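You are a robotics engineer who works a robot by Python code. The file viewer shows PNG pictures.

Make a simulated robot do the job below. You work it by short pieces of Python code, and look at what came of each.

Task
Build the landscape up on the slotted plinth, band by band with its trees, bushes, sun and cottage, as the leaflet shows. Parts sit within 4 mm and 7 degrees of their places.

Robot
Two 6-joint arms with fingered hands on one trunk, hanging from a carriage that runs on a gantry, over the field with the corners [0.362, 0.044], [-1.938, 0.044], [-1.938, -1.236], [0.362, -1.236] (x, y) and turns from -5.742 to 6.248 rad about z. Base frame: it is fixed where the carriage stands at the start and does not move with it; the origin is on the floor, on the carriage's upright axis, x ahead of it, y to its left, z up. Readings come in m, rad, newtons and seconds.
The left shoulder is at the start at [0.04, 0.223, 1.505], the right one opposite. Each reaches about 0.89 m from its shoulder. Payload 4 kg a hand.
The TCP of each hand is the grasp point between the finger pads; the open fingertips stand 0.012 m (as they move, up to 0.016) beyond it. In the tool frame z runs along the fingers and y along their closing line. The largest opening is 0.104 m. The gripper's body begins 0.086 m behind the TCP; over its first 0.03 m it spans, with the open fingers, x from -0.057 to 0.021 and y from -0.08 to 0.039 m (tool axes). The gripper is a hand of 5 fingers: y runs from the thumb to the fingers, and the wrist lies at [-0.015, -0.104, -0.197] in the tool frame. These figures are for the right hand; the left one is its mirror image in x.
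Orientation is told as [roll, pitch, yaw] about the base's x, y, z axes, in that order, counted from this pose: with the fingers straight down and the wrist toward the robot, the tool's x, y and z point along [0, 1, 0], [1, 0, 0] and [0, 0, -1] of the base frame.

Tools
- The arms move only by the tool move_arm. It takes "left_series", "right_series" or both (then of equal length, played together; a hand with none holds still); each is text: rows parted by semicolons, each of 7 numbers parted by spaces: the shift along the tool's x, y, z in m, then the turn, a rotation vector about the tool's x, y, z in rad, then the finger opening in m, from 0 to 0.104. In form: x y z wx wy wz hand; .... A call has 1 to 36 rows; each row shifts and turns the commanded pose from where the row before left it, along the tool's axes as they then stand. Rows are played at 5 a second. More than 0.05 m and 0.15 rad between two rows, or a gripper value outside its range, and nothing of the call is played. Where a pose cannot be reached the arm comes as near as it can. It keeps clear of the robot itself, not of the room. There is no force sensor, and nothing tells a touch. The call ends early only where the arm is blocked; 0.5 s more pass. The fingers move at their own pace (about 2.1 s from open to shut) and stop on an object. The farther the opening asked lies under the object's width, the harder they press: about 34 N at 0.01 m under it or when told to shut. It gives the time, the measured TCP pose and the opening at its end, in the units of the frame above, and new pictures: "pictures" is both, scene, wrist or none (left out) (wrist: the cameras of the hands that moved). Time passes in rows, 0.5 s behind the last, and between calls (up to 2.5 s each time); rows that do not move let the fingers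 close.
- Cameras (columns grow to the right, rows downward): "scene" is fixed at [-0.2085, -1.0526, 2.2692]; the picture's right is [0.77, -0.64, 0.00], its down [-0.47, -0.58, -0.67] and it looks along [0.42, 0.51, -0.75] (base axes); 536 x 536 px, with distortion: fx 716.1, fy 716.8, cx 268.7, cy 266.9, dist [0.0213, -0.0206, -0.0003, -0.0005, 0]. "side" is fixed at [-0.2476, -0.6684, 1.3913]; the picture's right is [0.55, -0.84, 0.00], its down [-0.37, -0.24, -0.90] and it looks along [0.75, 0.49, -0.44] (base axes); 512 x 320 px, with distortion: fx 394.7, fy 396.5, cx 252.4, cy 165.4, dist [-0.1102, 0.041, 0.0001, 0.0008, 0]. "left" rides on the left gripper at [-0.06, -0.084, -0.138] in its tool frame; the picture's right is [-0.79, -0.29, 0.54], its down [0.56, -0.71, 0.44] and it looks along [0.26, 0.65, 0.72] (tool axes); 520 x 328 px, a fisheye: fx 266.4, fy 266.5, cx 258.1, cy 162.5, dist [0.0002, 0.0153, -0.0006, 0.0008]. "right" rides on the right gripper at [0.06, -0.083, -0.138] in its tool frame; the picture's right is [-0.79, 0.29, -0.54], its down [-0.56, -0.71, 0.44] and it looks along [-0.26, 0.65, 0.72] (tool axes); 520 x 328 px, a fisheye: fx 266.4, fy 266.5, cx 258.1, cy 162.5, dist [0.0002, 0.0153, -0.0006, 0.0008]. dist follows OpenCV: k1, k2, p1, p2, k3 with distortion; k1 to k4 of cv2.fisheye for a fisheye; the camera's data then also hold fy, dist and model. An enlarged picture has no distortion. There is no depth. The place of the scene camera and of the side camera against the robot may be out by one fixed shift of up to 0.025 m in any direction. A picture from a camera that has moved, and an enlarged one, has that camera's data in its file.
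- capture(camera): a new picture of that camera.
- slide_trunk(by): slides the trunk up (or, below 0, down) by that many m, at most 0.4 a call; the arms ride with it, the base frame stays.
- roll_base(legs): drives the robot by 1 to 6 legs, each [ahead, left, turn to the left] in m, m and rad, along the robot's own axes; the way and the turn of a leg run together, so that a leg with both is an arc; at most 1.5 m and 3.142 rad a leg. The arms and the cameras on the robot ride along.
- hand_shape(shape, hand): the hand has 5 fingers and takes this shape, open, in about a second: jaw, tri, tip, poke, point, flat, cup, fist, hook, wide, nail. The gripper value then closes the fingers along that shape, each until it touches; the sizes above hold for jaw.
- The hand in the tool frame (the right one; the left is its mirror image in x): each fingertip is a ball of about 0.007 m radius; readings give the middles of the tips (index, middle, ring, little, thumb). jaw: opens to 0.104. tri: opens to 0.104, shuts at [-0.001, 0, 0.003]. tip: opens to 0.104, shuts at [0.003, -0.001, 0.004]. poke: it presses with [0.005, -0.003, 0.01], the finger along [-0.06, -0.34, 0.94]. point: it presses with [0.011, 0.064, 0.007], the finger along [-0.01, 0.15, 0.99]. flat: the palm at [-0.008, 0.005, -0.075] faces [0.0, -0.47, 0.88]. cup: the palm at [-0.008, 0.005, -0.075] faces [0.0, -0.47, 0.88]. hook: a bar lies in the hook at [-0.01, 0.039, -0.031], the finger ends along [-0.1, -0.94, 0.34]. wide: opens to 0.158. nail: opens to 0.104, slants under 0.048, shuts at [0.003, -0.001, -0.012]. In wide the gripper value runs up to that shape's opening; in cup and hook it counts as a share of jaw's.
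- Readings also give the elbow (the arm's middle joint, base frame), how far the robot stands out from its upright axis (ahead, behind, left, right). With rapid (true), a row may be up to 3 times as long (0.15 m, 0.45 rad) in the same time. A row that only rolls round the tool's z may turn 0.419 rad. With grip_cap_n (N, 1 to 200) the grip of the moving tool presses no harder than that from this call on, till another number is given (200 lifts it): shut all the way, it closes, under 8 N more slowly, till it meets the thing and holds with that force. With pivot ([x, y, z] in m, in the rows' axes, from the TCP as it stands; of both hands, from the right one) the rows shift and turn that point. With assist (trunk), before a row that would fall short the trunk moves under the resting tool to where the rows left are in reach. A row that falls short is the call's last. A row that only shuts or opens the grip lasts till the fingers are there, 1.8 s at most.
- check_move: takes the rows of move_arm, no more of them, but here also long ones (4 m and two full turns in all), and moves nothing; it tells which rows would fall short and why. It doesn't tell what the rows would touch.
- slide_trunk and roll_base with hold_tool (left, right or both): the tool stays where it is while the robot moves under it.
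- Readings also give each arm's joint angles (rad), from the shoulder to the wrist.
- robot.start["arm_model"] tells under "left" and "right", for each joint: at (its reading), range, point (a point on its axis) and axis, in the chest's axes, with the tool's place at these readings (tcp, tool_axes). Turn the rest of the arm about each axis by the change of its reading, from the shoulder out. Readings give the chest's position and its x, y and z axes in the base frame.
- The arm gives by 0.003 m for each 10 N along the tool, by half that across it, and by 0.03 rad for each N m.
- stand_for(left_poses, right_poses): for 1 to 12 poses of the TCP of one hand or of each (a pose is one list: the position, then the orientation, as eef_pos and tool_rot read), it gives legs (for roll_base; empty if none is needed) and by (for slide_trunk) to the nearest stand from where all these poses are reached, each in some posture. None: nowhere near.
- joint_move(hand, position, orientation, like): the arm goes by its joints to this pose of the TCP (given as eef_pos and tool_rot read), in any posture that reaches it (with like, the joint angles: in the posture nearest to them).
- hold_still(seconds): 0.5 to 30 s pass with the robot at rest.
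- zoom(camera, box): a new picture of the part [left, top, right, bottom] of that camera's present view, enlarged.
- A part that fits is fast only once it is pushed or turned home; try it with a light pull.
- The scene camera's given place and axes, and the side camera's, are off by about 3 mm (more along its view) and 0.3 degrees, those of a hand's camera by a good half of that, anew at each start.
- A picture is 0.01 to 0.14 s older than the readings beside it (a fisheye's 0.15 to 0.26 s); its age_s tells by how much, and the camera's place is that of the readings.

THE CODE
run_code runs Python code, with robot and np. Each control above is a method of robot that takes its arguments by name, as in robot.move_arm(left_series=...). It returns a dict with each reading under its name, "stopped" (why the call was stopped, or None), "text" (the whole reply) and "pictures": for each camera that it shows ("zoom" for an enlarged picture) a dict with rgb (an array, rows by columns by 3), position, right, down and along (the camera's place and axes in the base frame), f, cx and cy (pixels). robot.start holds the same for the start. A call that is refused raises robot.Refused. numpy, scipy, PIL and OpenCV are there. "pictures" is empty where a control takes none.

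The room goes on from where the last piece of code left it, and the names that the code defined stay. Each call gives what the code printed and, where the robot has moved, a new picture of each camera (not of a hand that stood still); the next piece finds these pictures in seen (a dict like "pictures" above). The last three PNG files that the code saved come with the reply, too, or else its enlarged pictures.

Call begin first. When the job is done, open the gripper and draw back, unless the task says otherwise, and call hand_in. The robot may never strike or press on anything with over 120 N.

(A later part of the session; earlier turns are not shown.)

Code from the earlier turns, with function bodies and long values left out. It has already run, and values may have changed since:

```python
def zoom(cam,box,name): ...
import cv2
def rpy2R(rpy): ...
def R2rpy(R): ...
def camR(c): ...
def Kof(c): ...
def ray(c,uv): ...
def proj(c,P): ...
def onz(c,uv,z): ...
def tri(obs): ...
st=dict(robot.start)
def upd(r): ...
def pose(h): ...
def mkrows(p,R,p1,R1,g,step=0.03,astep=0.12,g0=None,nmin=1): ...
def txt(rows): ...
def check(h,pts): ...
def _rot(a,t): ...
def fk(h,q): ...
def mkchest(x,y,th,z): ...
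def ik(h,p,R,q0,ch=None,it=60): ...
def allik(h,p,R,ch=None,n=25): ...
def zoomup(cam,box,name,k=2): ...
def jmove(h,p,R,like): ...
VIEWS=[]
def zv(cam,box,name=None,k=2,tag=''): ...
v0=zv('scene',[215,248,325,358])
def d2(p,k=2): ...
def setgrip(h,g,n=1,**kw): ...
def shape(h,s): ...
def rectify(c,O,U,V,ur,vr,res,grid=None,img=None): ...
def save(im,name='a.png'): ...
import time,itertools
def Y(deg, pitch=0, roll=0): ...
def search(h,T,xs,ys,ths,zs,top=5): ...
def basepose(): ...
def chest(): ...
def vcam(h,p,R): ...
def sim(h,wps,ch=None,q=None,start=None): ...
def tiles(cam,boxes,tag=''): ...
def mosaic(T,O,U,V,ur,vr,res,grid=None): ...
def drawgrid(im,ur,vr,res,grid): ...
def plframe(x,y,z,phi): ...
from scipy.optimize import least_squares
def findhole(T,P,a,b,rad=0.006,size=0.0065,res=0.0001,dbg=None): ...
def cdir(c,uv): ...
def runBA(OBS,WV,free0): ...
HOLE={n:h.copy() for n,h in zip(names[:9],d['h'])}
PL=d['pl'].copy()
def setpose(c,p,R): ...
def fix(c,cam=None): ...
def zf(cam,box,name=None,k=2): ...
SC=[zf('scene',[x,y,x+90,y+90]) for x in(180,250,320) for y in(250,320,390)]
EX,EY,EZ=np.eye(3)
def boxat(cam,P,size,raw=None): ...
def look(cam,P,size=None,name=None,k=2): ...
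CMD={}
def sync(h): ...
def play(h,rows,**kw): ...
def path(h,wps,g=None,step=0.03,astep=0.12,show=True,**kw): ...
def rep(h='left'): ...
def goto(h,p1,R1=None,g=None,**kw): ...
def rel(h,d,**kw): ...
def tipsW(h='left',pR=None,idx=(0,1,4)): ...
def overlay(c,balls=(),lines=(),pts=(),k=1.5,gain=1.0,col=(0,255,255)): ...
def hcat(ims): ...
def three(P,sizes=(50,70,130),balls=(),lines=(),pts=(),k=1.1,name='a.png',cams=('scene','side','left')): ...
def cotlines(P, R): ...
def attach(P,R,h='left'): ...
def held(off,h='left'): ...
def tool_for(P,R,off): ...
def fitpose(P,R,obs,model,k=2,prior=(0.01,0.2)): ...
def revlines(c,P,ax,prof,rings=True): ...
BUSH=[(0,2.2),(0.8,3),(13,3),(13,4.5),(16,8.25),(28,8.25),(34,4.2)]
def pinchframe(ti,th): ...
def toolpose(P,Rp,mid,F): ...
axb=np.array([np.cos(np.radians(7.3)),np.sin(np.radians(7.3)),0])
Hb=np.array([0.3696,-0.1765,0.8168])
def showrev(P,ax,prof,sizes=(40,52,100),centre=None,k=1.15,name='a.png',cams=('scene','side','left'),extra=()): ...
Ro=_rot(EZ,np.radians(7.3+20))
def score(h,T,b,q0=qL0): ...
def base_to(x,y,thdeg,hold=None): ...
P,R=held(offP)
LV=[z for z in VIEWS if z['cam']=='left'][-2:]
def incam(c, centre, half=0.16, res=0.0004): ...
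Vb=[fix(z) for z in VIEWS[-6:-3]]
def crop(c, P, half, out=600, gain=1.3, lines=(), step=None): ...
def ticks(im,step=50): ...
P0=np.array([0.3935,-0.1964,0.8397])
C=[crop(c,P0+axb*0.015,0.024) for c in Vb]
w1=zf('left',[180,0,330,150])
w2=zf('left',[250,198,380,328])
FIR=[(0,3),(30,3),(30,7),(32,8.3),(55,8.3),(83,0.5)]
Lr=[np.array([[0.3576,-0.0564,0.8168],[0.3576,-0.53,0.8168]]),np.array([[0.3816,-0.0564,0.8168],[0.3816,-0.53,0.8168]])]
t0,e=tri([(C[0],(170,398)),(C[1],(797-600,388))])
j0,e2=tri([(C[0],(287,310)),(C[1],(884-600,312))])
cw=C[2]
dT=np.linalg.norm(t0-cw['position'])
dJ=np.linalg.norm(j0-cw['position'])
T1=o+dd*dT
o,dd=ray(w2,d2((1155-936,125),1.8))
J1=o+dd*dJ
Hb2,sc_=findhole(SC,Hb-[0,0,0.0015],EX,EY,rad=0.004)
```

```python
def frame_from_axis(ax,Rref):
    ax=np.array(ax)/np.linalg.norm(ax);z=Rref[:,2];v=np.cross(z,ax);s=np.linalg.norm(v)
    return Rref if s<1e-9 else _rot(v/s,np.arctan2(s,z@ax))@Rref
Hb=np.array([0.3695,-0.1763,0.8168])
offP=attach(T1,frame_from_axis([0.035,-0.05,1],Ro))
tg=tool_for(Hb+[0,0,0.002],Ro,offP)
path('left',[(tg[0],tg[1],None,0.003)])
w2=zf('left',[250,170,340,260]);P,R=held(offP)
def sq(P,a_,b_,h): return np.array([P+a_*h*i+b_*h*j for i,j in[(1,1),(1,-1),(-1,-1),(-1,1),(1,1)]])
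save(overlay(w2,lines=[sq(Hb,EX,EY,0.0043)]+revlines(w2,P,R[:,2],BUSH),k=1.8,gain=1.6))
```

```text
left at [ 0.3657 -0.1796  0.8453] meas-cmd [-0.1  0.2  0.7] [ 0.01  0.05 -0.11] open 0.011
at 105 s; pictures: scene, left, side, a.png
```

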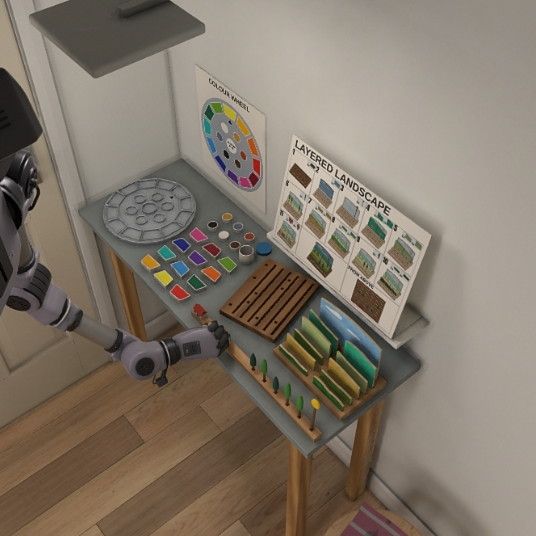

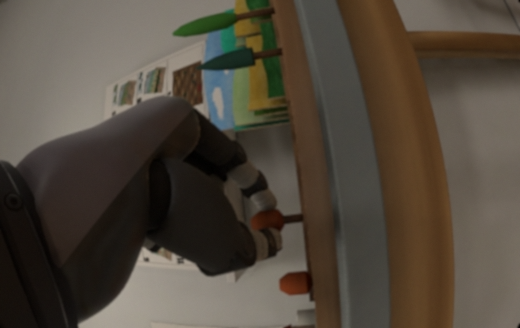

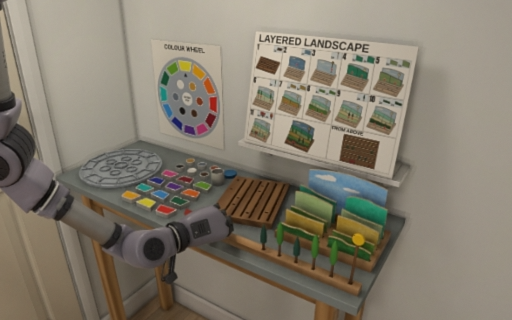

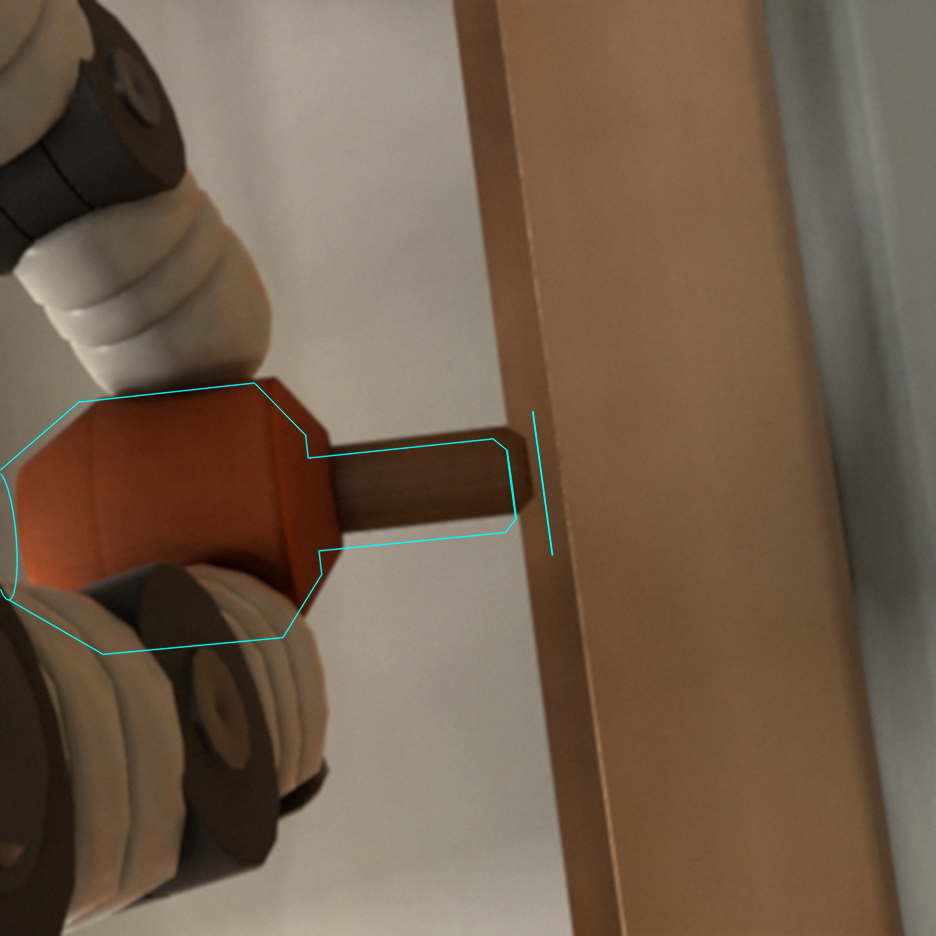

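```python
ims=[]
for dz in(0.0035,0.003,0.003):
    rel('left',[0,0,-dz],step=0.0015)
    w2=zf('left',[250,170,340,260]);ims.append(overlay(w2,k=1.1,gain=1.6))
save(hcat(ims))
```

```text
left at [ 0.3655 -0.1792  0.8413] meas-cmd [-0.3  0.6  0.2] [ 0.06  0.08 -0.05] open 0.011
left at [ 0.3666 -0.1787  0.8381] meas-cmd [ 0.8  1.1 -0. ] [ 0.06  0.08 -0.05] open 0.0108
left at [ 0.3667 -0.1797  0.8349] meas-cmd [ 0.9  0.1 -0.2] [ 0.06  0.08 -0.05] open 0.0108
at 108 s; pictures: scene, left, side, a.png
```

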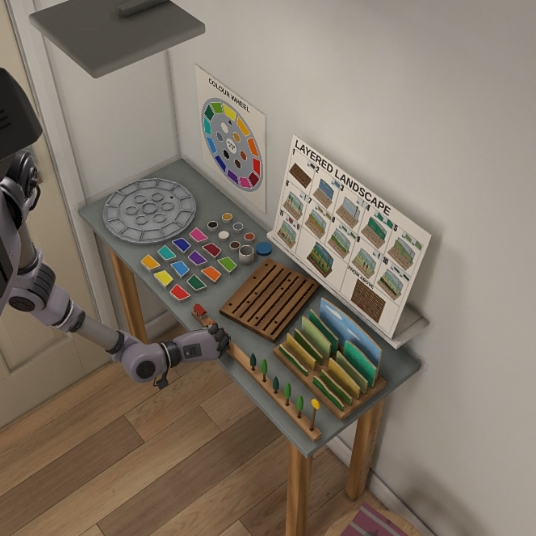

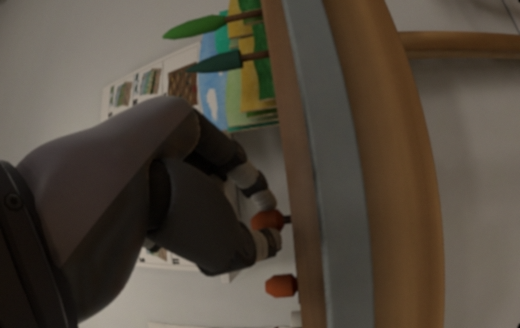

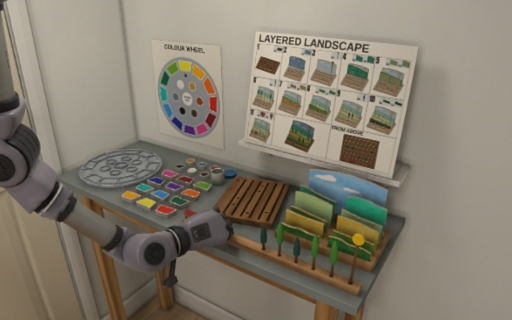

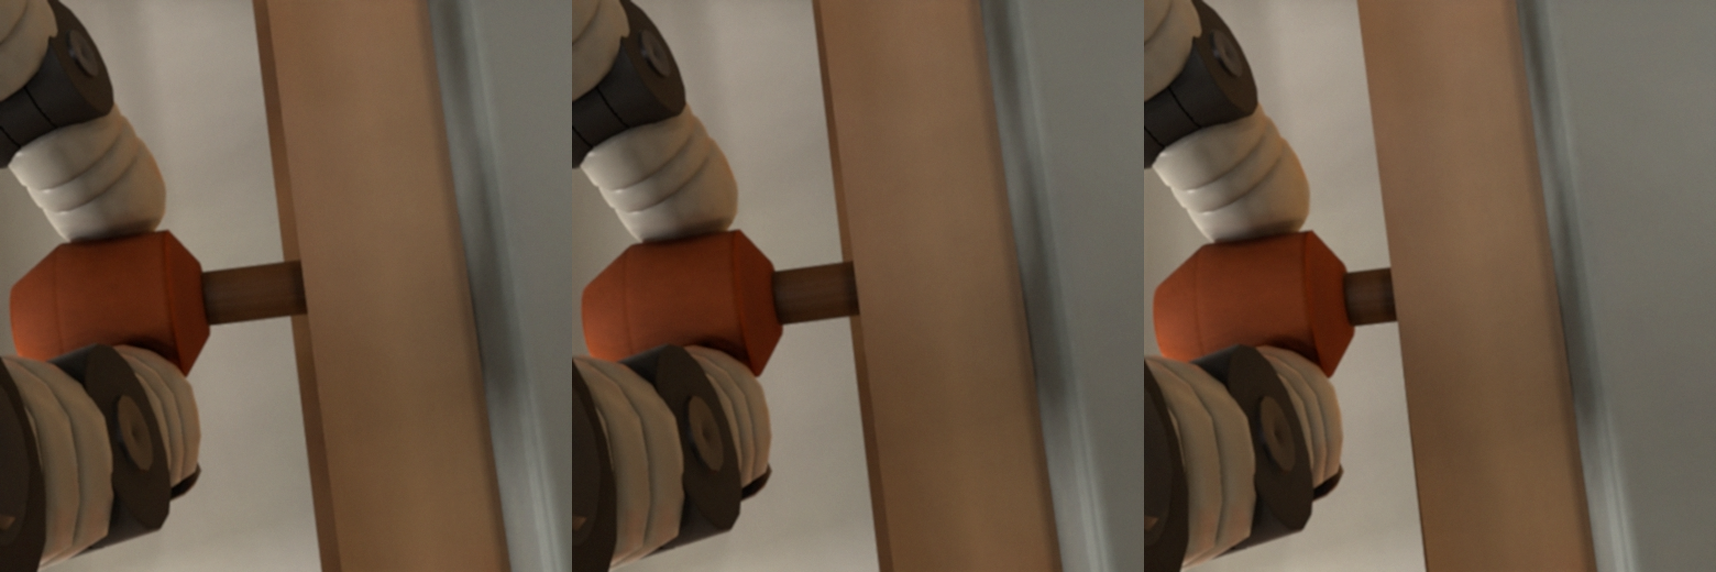

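```python
rel('left',[0,0,-0.0025],step=0.0015)
setgrip('left',0.026,n=2)
p,R=CMD['left']
path('left',[(p-R[:,2]*0.02+[0,0,0.004],None,None,0.006),(p-R[:,2]*0.03+[0,0,0.06],None,None,0.015),([0.42,-0.13,0.95],Y(-70))])
V=three([0.37,-0.13,0.825],sizes=(80,90,160))
```

```text
left at [ 0.3674 -0.1787  0.8329] meas-cmd [1.6 1.1 0.3] [ 0.06  0.08 -0.05] open 0.0108
left at [ 0.4205 -0.13    0.9495] meas-cmd [ 0.5  0.  -0.5] [-0.32 -0.3  -0.07] open 0.0256
at 115 s; pictures: scene, left, side, a.png
```

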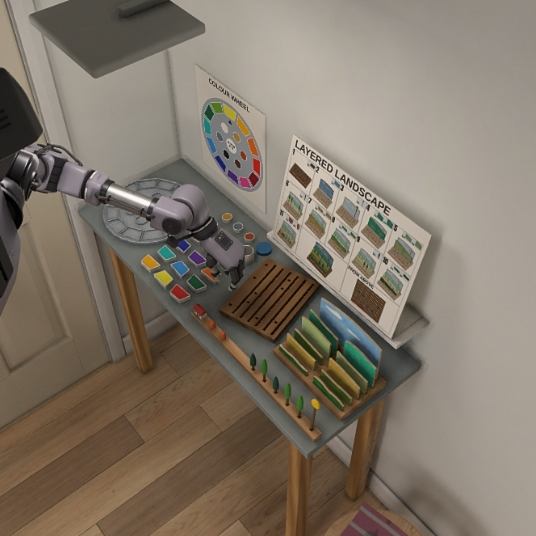

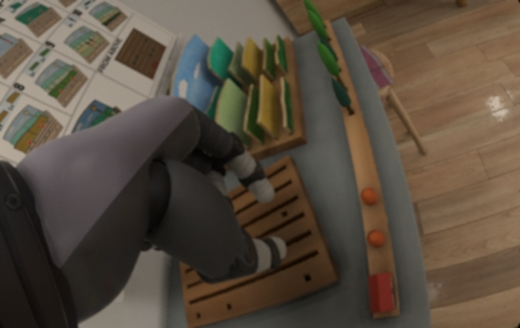

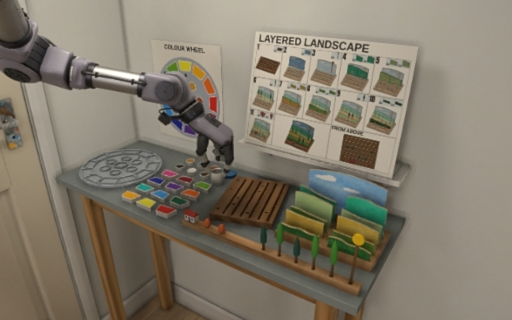

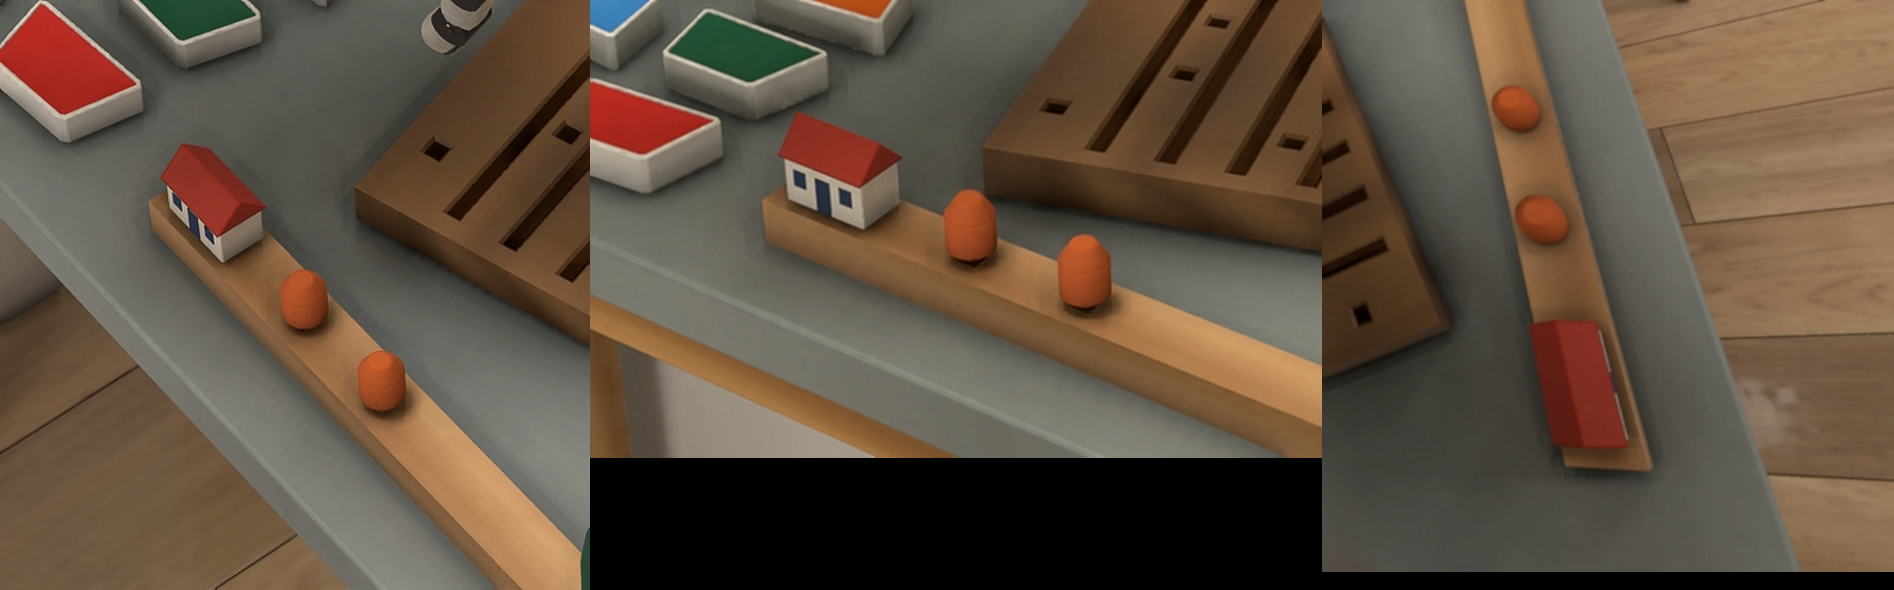

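```python
TP=[([0.50,-0.15,0.83],Y(-75)),([0.49,-0.22,1.0],Y(-92)),([0.53,-0.2,0.92],Y(-92,-10,10)),([0.53,-0.19,0.90],Y(-92,-35,10)),([0.45,-0.19,0.88],Y(-92,-35)),([0.43,-0.10,0.84],Y(-92,-30)),([0.53,-0.10,0.85],Y(-92,-30,10)),([0.5,-0.15,1.02],Y(-60))]
res=[(score('left',TP,b),b) for b in itertools.product([-0.15,-0.1,-0.05,0,0.05],[-0.2,-0.15,-0.1,-0.05,0.0,0.04],[-75,-60,-45,-30],[1.40,1.455])]
res.sort(key=lambda a:-a[0])
for a in res[:10]: print(round(float(a[0]),2),a[1])
```

```text
0.78 (-0.05, -0.15, -30, 1.4)
0.74 (-0.05, -0.2, -30, 1.4)
0.71 (-0.1, -0.1, -45, 1.4)
0.7 (0.05, -0.2, -30, 1.455)
0.7 (-0.1, -0.05, -45, 1.4)
0.69 (0, -0.2, -30, 1.455)
0.68 (-0.1, 0.0, -45, 1.4)
0.68 (-0.05, 0.0, -45, 1.4)
0.67 (-0.05, -0.05, -45, 1.4)
0.67 (0, -0.2, -30, 1.4)
at 115 s; pictures: none, as the robot has not moved
```

```python
def trunk_to(z):
    r=upd(robot.slide_trunk(by=float(z-basepose()[3])));sync('left');sync('right');return r
goto('left',[0.40,-0.17,1.03],Y(-74))
base_to(-0.08,-0.07,-45)
trunk_to(1.41)
def plpt(a_,b_,h=0,pl=None):
    O_,A_,B_=plframe(*(PL if pl is None else pl));return O_+A_*a_+B_*b_+[0,0,h]
def locate_plinth(T,use=None,rad=0.005,show=True,thr=0.4):
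    O_,A_,B_=plframe(*PL);src=[];dst=[];nm=[]
    for n,h in HOLE.items():
        if use and n not in use: continue
        P,s=findhole(T,plpt(h[0],h[1],-0.0015),A_,B_,rad=rad)
        if s>thr: src.append(h);dst.append(P[:2]);nm.append(n)
    f=lambda x:np.array([plpt(h[0],h[1],0,[x[0],x[1],0,x[2]])[:2]-q for h,q in zip(src,dst)]).ravel()
    s=least_squares(f,PL[[0,1,3]],loss='soft_l1',f_scale=0.0003)
    if show: print('plinth',np.round(s.x[:2],4),'phi',round(np.degrees(s.x[2]),2),nm,'res',np.round(np.abs(s.fun).max()*1000,2))
    return np.array([s.x[0],s.x[1],PL[2],s.x[2]])
def scplinth():
    return [look('scene',plpt(a_,0),90) for a_ in(-0.05,0.05)]
shape('left','jaw')
PL=locate_plinth(scplinth())
Rg=Y(np.degrees(PL[3])-90,-0.5)
Pp=plpt(0.025,-0.002,0)
goto('left',Pp+[0,0,0.03],Rg,g=0.104)
print(tipsW(idx=range(5)))
```

```text
left at [ 0.3996 -0.169   1.0311] meas-cmd [-0.4  1.   1.1] [-0.01  0.24  0.2 ] open 0.0256
base [ -0.079  -0.068 -44.984   1.456] left [0.4809, -0.0599, 1.0291] [-0.003, 0.0, -1.292]
plinth [ 0.5441 -0.151 ] phi 16.33 ['bushL', 'cot', 'bushR', 'fir1', 'fir2', 'pop1', 'pop2', 'pop3', 'sun'] res 0.22
left at [ 0.5198 -0.1553  0.8512] meas-cmd [0.2 0.8 0.3] [-0.13  0.2  -0.07] open 0.0961
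[[ 0.5252 -0.2129  0.8491]
 [ 0.5457 -0.2098  0.8473]
 [ 0.566  -0.2031  0.8518]
 [ 0.5855 -0.1898  0.8686]
 [ 0.5031 -0.098   0.8498]]
at 121 s; pictures: scene, right, left, side, 278_zoom.png, 279_zoom.png
```

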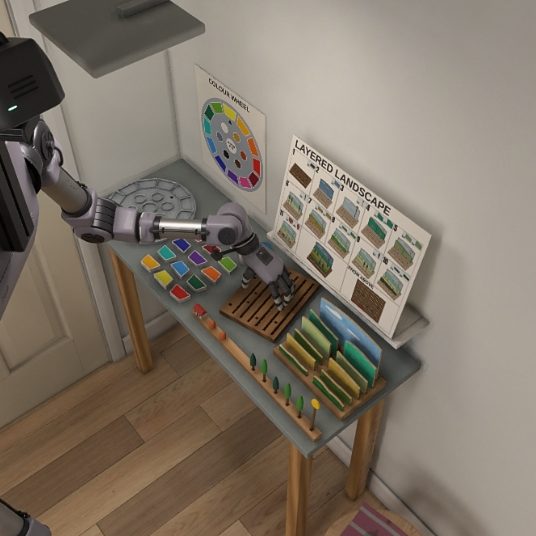

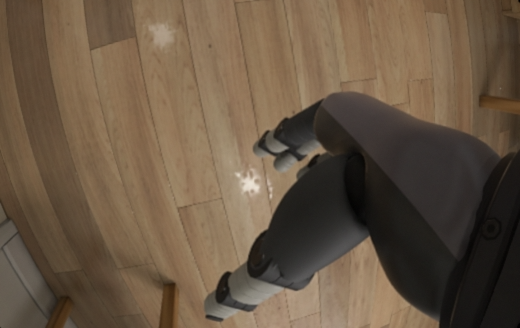

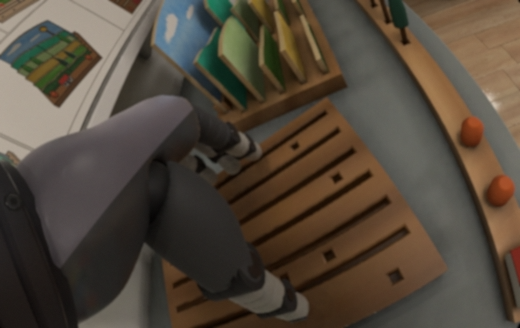

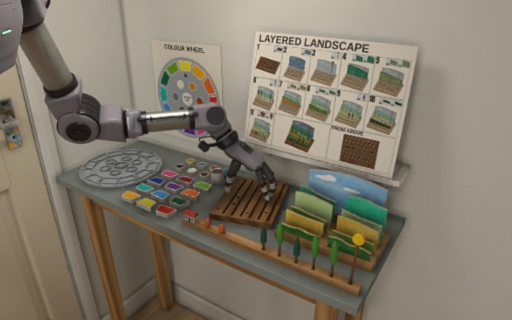

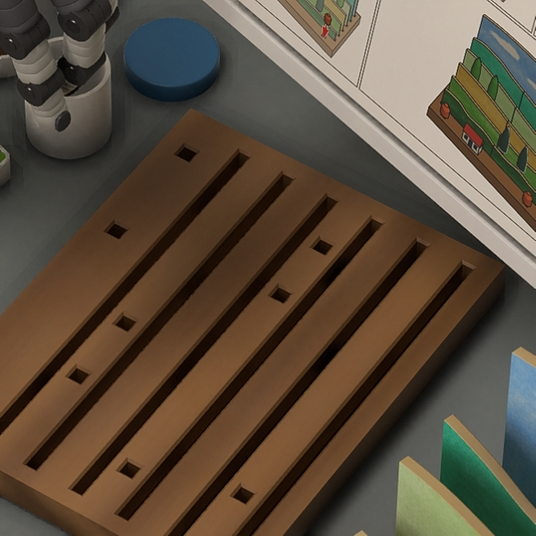

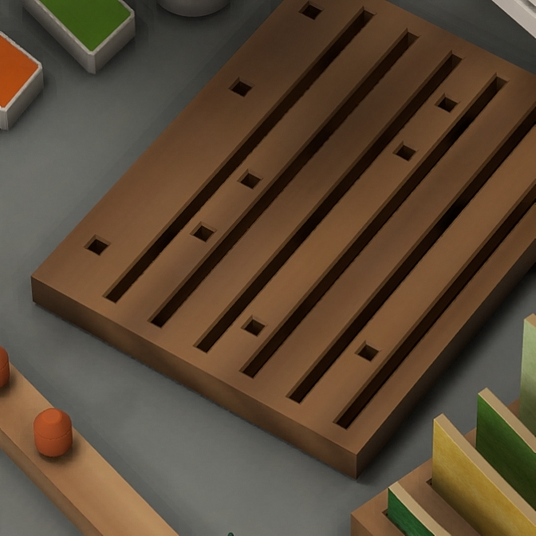

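```python
Rg=Y(np.degrees(PL[3])-90,-1.2)
goto('left',CMD['left'][0]+[0,0,-0.018],Rg,step=0.008)
for i in range(3):
    rel('left',[0,0,-0.002],step=0.002);print(tipsW(idx=(0,1,2,4))[:,2],np.array(st['left_fingertips'])[[0,1,4]].tolist())
rel('left',[-0.012,0,0],step=0.003)
PL2=locate_plinth(scplinth(),rad=0.014)
V=three(plpt(0.02,0),sizes=(90,86,200))
```

```text
left at [ 0.521  -0.1553  0.8332] meas-cmd [1.4 0.8 0.3] [0.27 0.08 0.1 ] open 0.0961
left at [ 0.5207 -0.1545  0.8296] meas-cmd [ 1.1  1.6 -1.3] [ 0.19 -0.06  0.1 ] open 0.0958
[0.8279 0.8262 0.8308 0.8277] [[-0.0109, 0.0568, 0.0027], [0.0096, 0.0595, 0.0045], [0.0, -0.0597, 0.0008]]
left at [ 0.5195 -0.1566  0.8297] meas-cmd [-0.1 -0.5  0.8] [ 0.06 -0.22  0.11] open 0.0959
[0.8281 0.8265 0.8312 0.8276] [[-0.0109, 0.0568, 0.0027], [0.0096, 0.0595, 0.0045], [0.0, -0.0597, 0.0008]]
left at [ 0.5199 -0.1571  0.8293] meas-cmd [ 0.3 -1.   2.4] [-0.25 -0.37  0.05] open 0.0959
[0.8281 0.8265 0.8311 0.8269] [[-0.0109, 0.0568, 0.0027], [0.0096, 0.0595, 0.0045], [0.0, -0.0597, 0.0008]]
left at [ 0.5107 -0.1566  0.8295] meas-cmd [ 3.1 -0.5  2.6] [-0.07 -0.38  0.05] open 0.0939
plinth [ 0.5441 -0.151 ] phi 16.35 ['bushR', 'fir1', 'fir2', 'pop1', 'pop3', 'sun'] res 0.2
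at 129 s; pictures: scene, left, side, a.png
```

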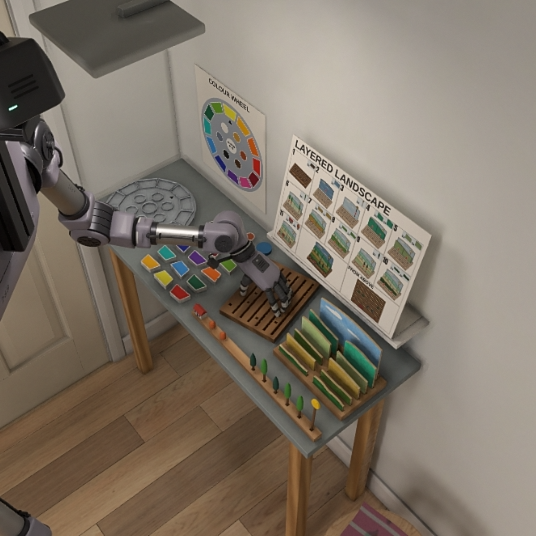

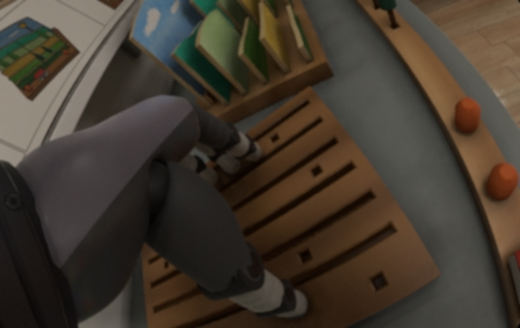

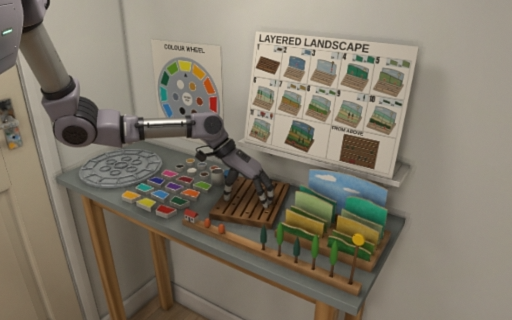

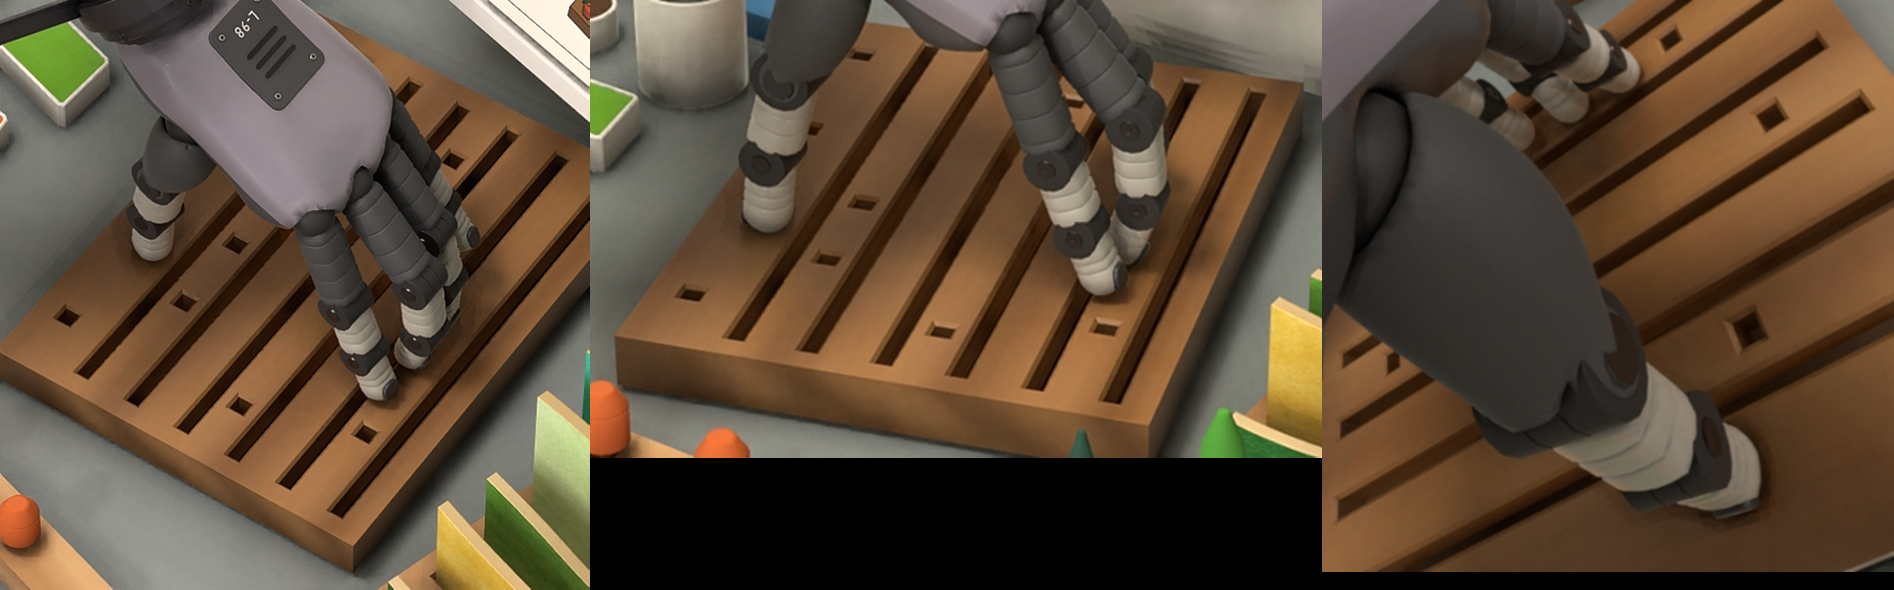

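```python
print(np.array(st['left_fingertips']))
rel('left',[0.002,0,0.03],step=0.008)
print(np.array(st['left_fingertips']))
save(np.zeros((8,8,3),np.uint8))
```

```text
[[-0.0109  0.0568  0.0027]
 [ 0.0097  0.0605  0.0043]
 [ 0.031   0.0588 -0.0001]
 [ 0.0536  0.0535 -0.0172]
 [ 0.0006 -0.0569  0.0007]]
left at [ 0.5078 -0.1554  0.8562] meas-cmd [-1.8  0.7 -0.7] [-0.02  0.05  0.16] open 0.103
[[-0.0109  0.0568  0.0027]
 [ 0.01    0.0595  0.0039]
 [ 0.031   0.0588 -0.0001]
 [ 0.0536  0.0535 -0.0172]
 [-0.0001 -0.0591  0.0023]]
at 132 s; pictures: scene, left, side, a.png
```

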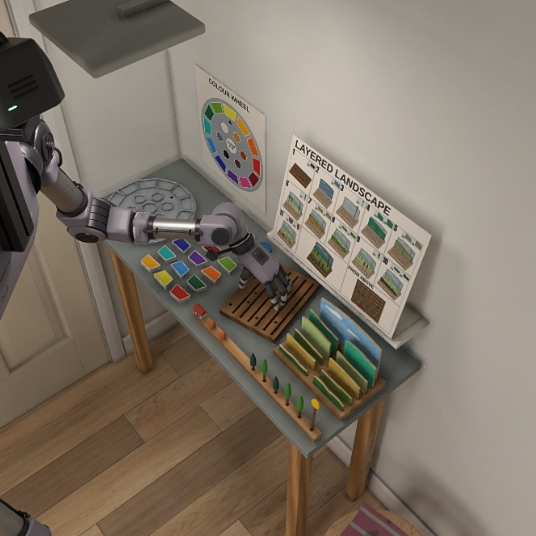

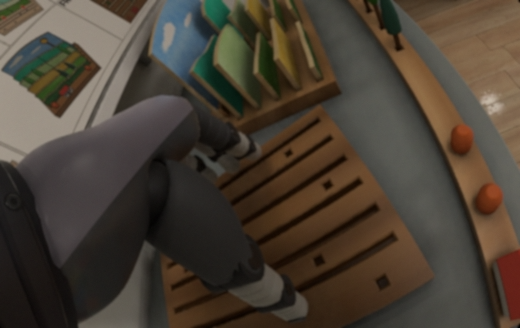

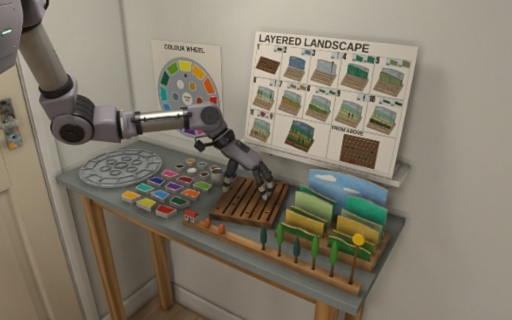

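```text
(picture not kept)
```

```python
shape('left','tip');setgrip('left',0.083);setgrip('left',0.083)
f=np.array(st['left_fingertips']);print(f[[0,4]],np.linalg.norm(f[0]-f[4]))
mid,F=pinchframe(f[0],f[4])
A1=plpt(*HOLE['fir2']);A2=plpt(*HOLE['sun']);dv=A2-A1;print(np.linalg.norm(dv))
Rp=Y(np.degrees(np.arctan2(dv[1],dv[0])))
tp=toolpose((A1+A2)/2+[0,0,0.0075],Rp,mid,F)
path('left',[(tp[0]+[0,0,0.02],tp[1]),(tp[0]+[0,0,0.001],tp[1],None,0.006)])
tw=tipsW(idx=(0,4));print(tw,A2,A1)
V=[look('side',A1,40),look('side',A2,40),look('scene',A2,30)]
save(hcat([overlay(c,[(t,0.007) for t in tw],[sq(A1,*plframe(*PL)[1:],0.0043),sq(A2,*plframe(*PL)[1:],0.0043)],k=1.2,gain=1.3) for c in V]))
```

```text
[[-0.0106  0.0475  0.0039]
 [-0.0003 -0.0488  0.003 ]] 0.09685344598928837
0.09714475149384194
left at [ 0.4997 -0.1751  0.8328] meas-cmd [-0.2  0.9 -0.1] [-0.2  -0.11  0.25] open 0.0837
[[ 0.5011 -0.2238  0.8295]
 [ 0.4875 -0.1279  0.8292]] [ 0.5011 -0.2249  0.8209] [ 0.4878 -0.1286  0.8209]
at 136 s; pictures: scene, left, side, a.png
```

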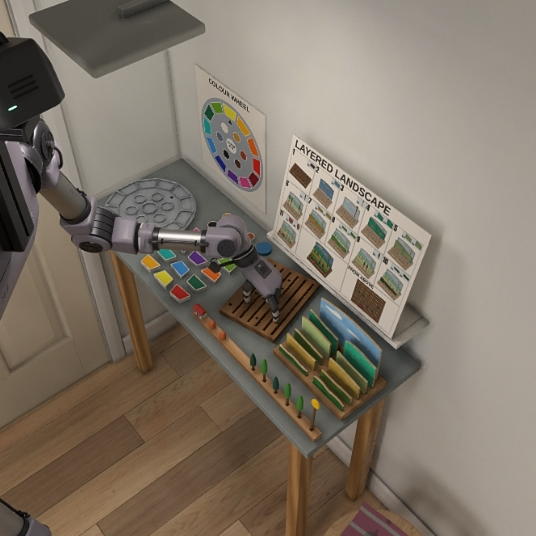

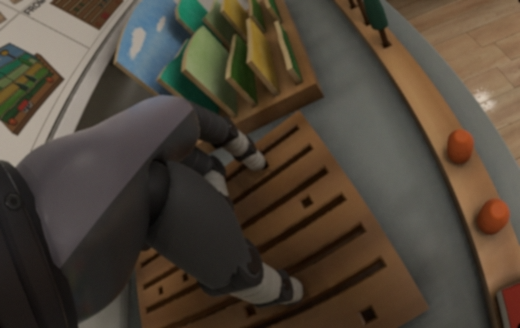

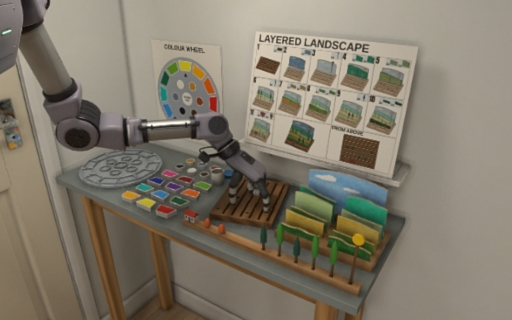

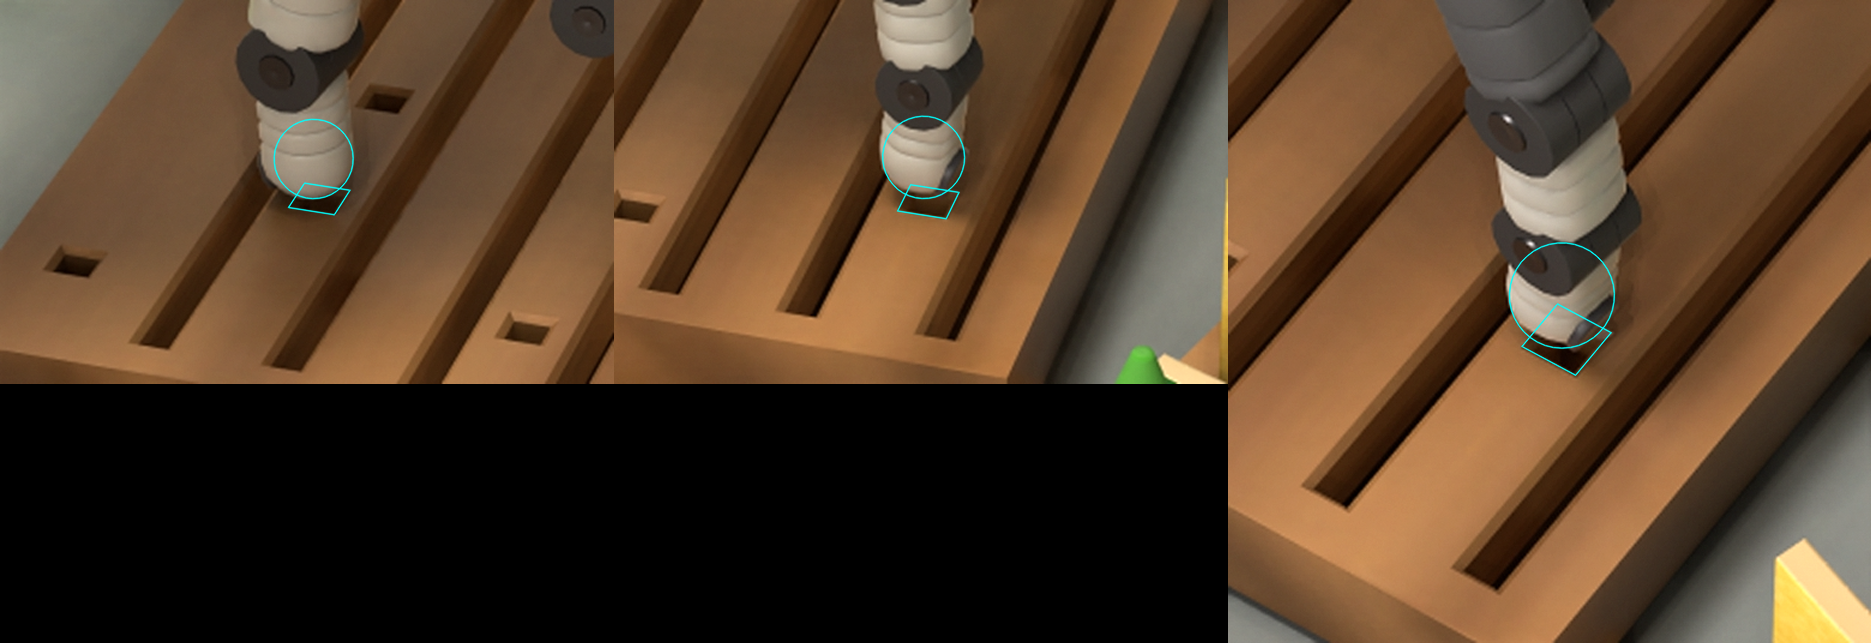

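```python
rel('left',[0,-0.0008,-0.006],step=0.002);print(tipsW(idx=(0,4)))
def plR(pl): return _rot(EZ,pl[3])
PLgoal=np.array([0.4985,-0.151,PL[2],np.radians(-2.0)])
offPL=attach(PL[:3],plR(PL));PLa=PL.copy()
def pl_at(t): return PLa+(PLgoal-PLa)*t
w=pl_at(0.2);tt=tool_for(w[:3],plR(w),offPL)
path('left',[(tt[0],tt[1],None,0.002)])
PL2=locate_plinth(scplinth(),rad=0.012);print('wanted',w[:2],np.degrees(w[3]))
V=three(plpt(0.03,0),sizes=(90,86,200))
```

```text
left at [ 0.5018 -0.1773  0.8294] meas-cmd [ 1.9 -0.5  2.5] [-0.07 -0.14  0.25] open 0.0822
[[ 0.5033 -0.2239  0.8253]
 [ 0.488  -0.1281  0.8255]]
left at [ 0.4933 -0.1747  0.8319] meas-cmd [ 4.1 -0.8  5. ] [ 0.02 -0.05 -0.04] open 0.0845
plinth [ 0.5441 -0.151 ] phi 16.35 ['bushR', 'pop1', 'pop2', 'pop3'] res 0.14
wanted [ 0.535 -0.151] 12.664765744713064
at 139 s; pictures: scene, left, side, a.png
```

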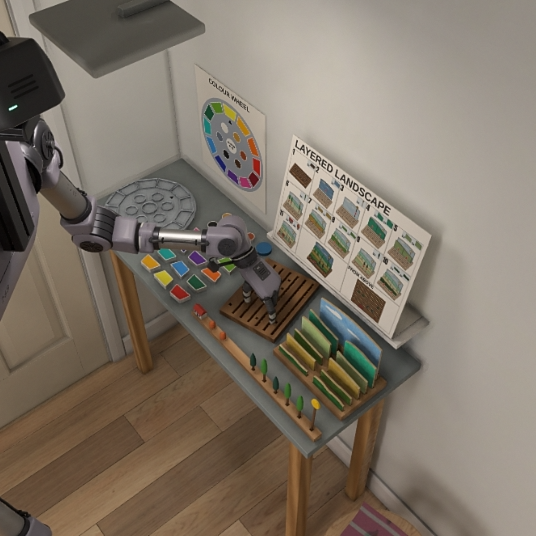

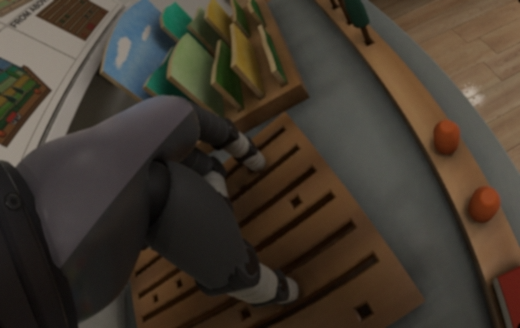

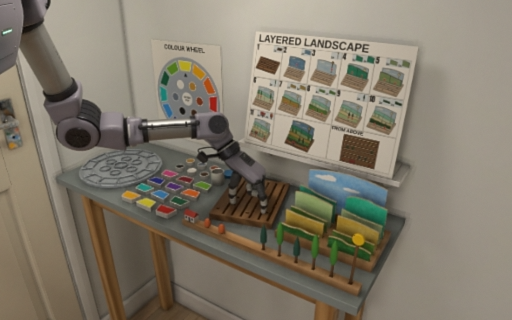

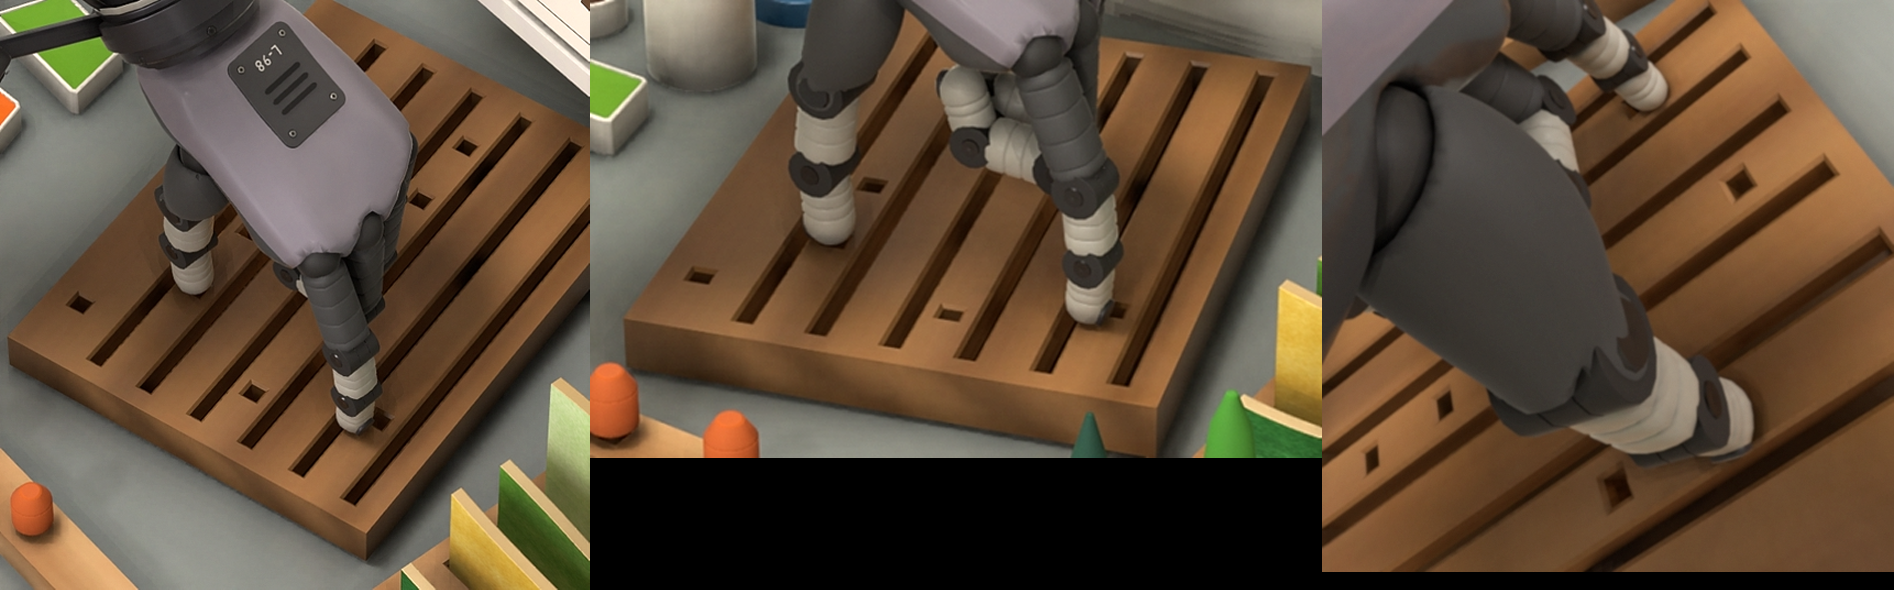

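```python
rel('left',[0.003,0,0.04],step=0.008)
path('left',[([0.48,-0.10,0.92],Y(-40))])
Pq=np.array([0.62,-0.01,0.82])
c1=look('scene',Pq,70);c2=look('side',Pq,70);c3=look('left',Pq,150)
save(hcat([overlay(c,k=1.2,gain=1.2) for c in(c1,c2,c3)]))
```

```text
left at [ 0.4921 -0.1733  0.868 ] meas-cmd [-0.1  0.6  1.1] [-0.19  0.14 -0.04] open 0.0834
left at [ 0.4789 -0.1002  0.9187] meas-cmd [-1.1 -0.2 -1.3] [-0.25  0.06  0.29] open 0.0834
at 143 s; pictures: scene, left, side, a.png
```

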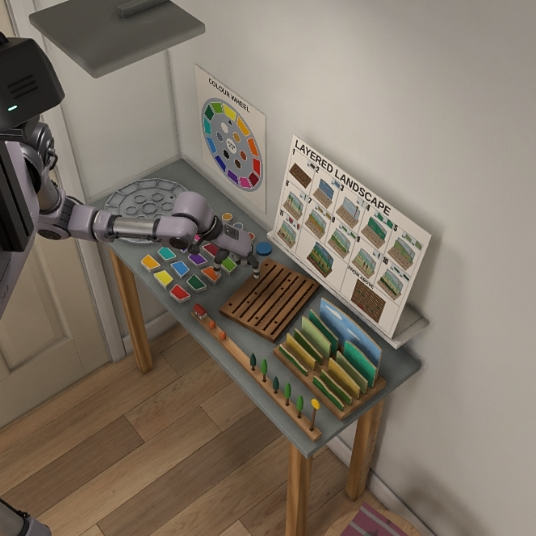

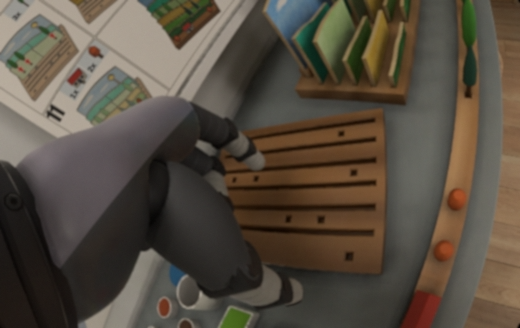

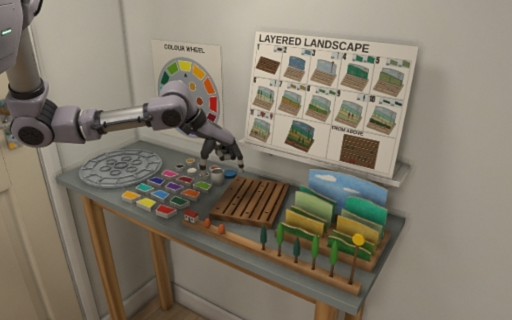

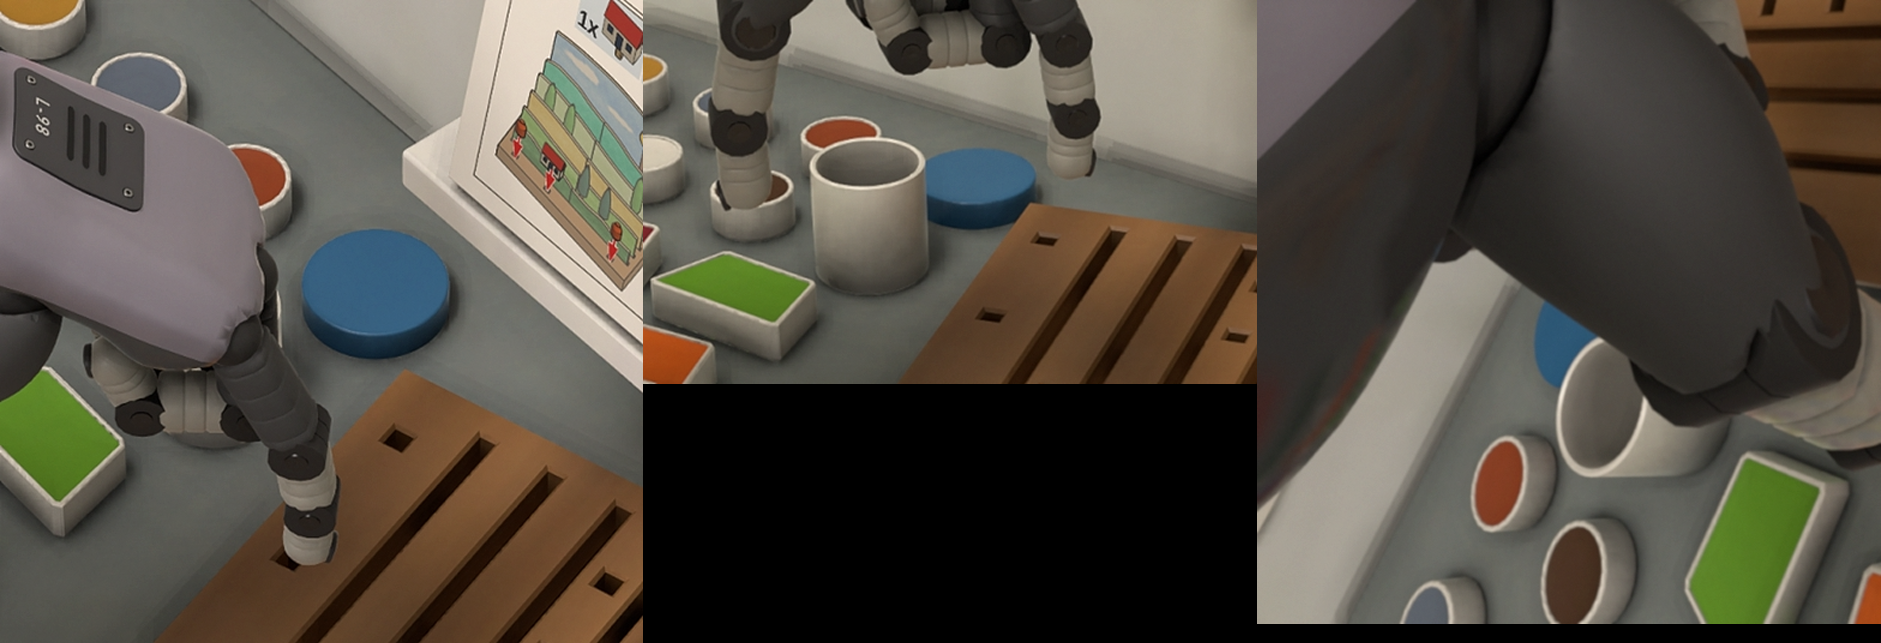

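```python
print('pot',tri([(fix(v0),d2((305,25))),(c2,d2((868-643,162),1.2))]),'lid',tri([(c1,d2((376,284),1.2)),(c2,d2((978-643,178),1.2))]))
f=np.array(st['left_fingertips']);ti=f[0].copy();th=f[4].copy();print(ti,th)
Rh=Y(10,7,-6)
Q=plpt(-0.110-0.007-0.004,-0.070,-0.0075)
p1=Q-Rh@ti;print(Q,p1,'thumb',p1+Rh@th)
for v in[(-0.024,0.035,-0.1),(-0.024,0.015,-0.129),(-0.024,0.06,-0.04),(0.05,0.03,-0.04),(0.05,-0.01,-0.045)]: print(v,p1+Rh@np.array(v))
wp=[([0.50,-0.03,0.92],Y(0)),(p1+[0,0.02,0.06],Rh),(p1+[0,0,0.025],Rh,None,0.012),(p1,Rh,None,0.006)]
print(sim('left',[w[:2] for w in wp]))
```

```text
pot (array([ 0.5842, -0.0005,  0.8448]), [0.0003, 0.0003]) lid (array([ 0.647 , -0.0002,  0.8115]), [0.0003, 0.0003])
[-0.0107  0.0475  0.0044] [-0.0001 -0.0503  0.0027]
[ 0.6406 -0.0498  0.8134] [ 0.5926 -0.047   0.8225] thumb [ 0.5432 -0.0561  0.8259]
(-0.024, 0.035, -0.1) [ 0.6414 -0.052   0.9194]
(-0.024, 0.015, -0.129) [ 0.6248 -0.0519  0.9505]
(-0.024, 0.06, -0.04) [ 0.6597 -0.0552  0.8571]
(0.05, 0.03, -0.04) [0.6167 0.012  0.8531]
(0.05, -0.01, -0.045) [0.5781 0.0057 0.8629]
[(0.115, 0.55, 0.0), (0.122, 0.7, 0.0), (0.136, 0.79, 0.0001), (0.13, 0.77, 0.0)]
at 143 s; pictures: none, as the robot has not moved
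```

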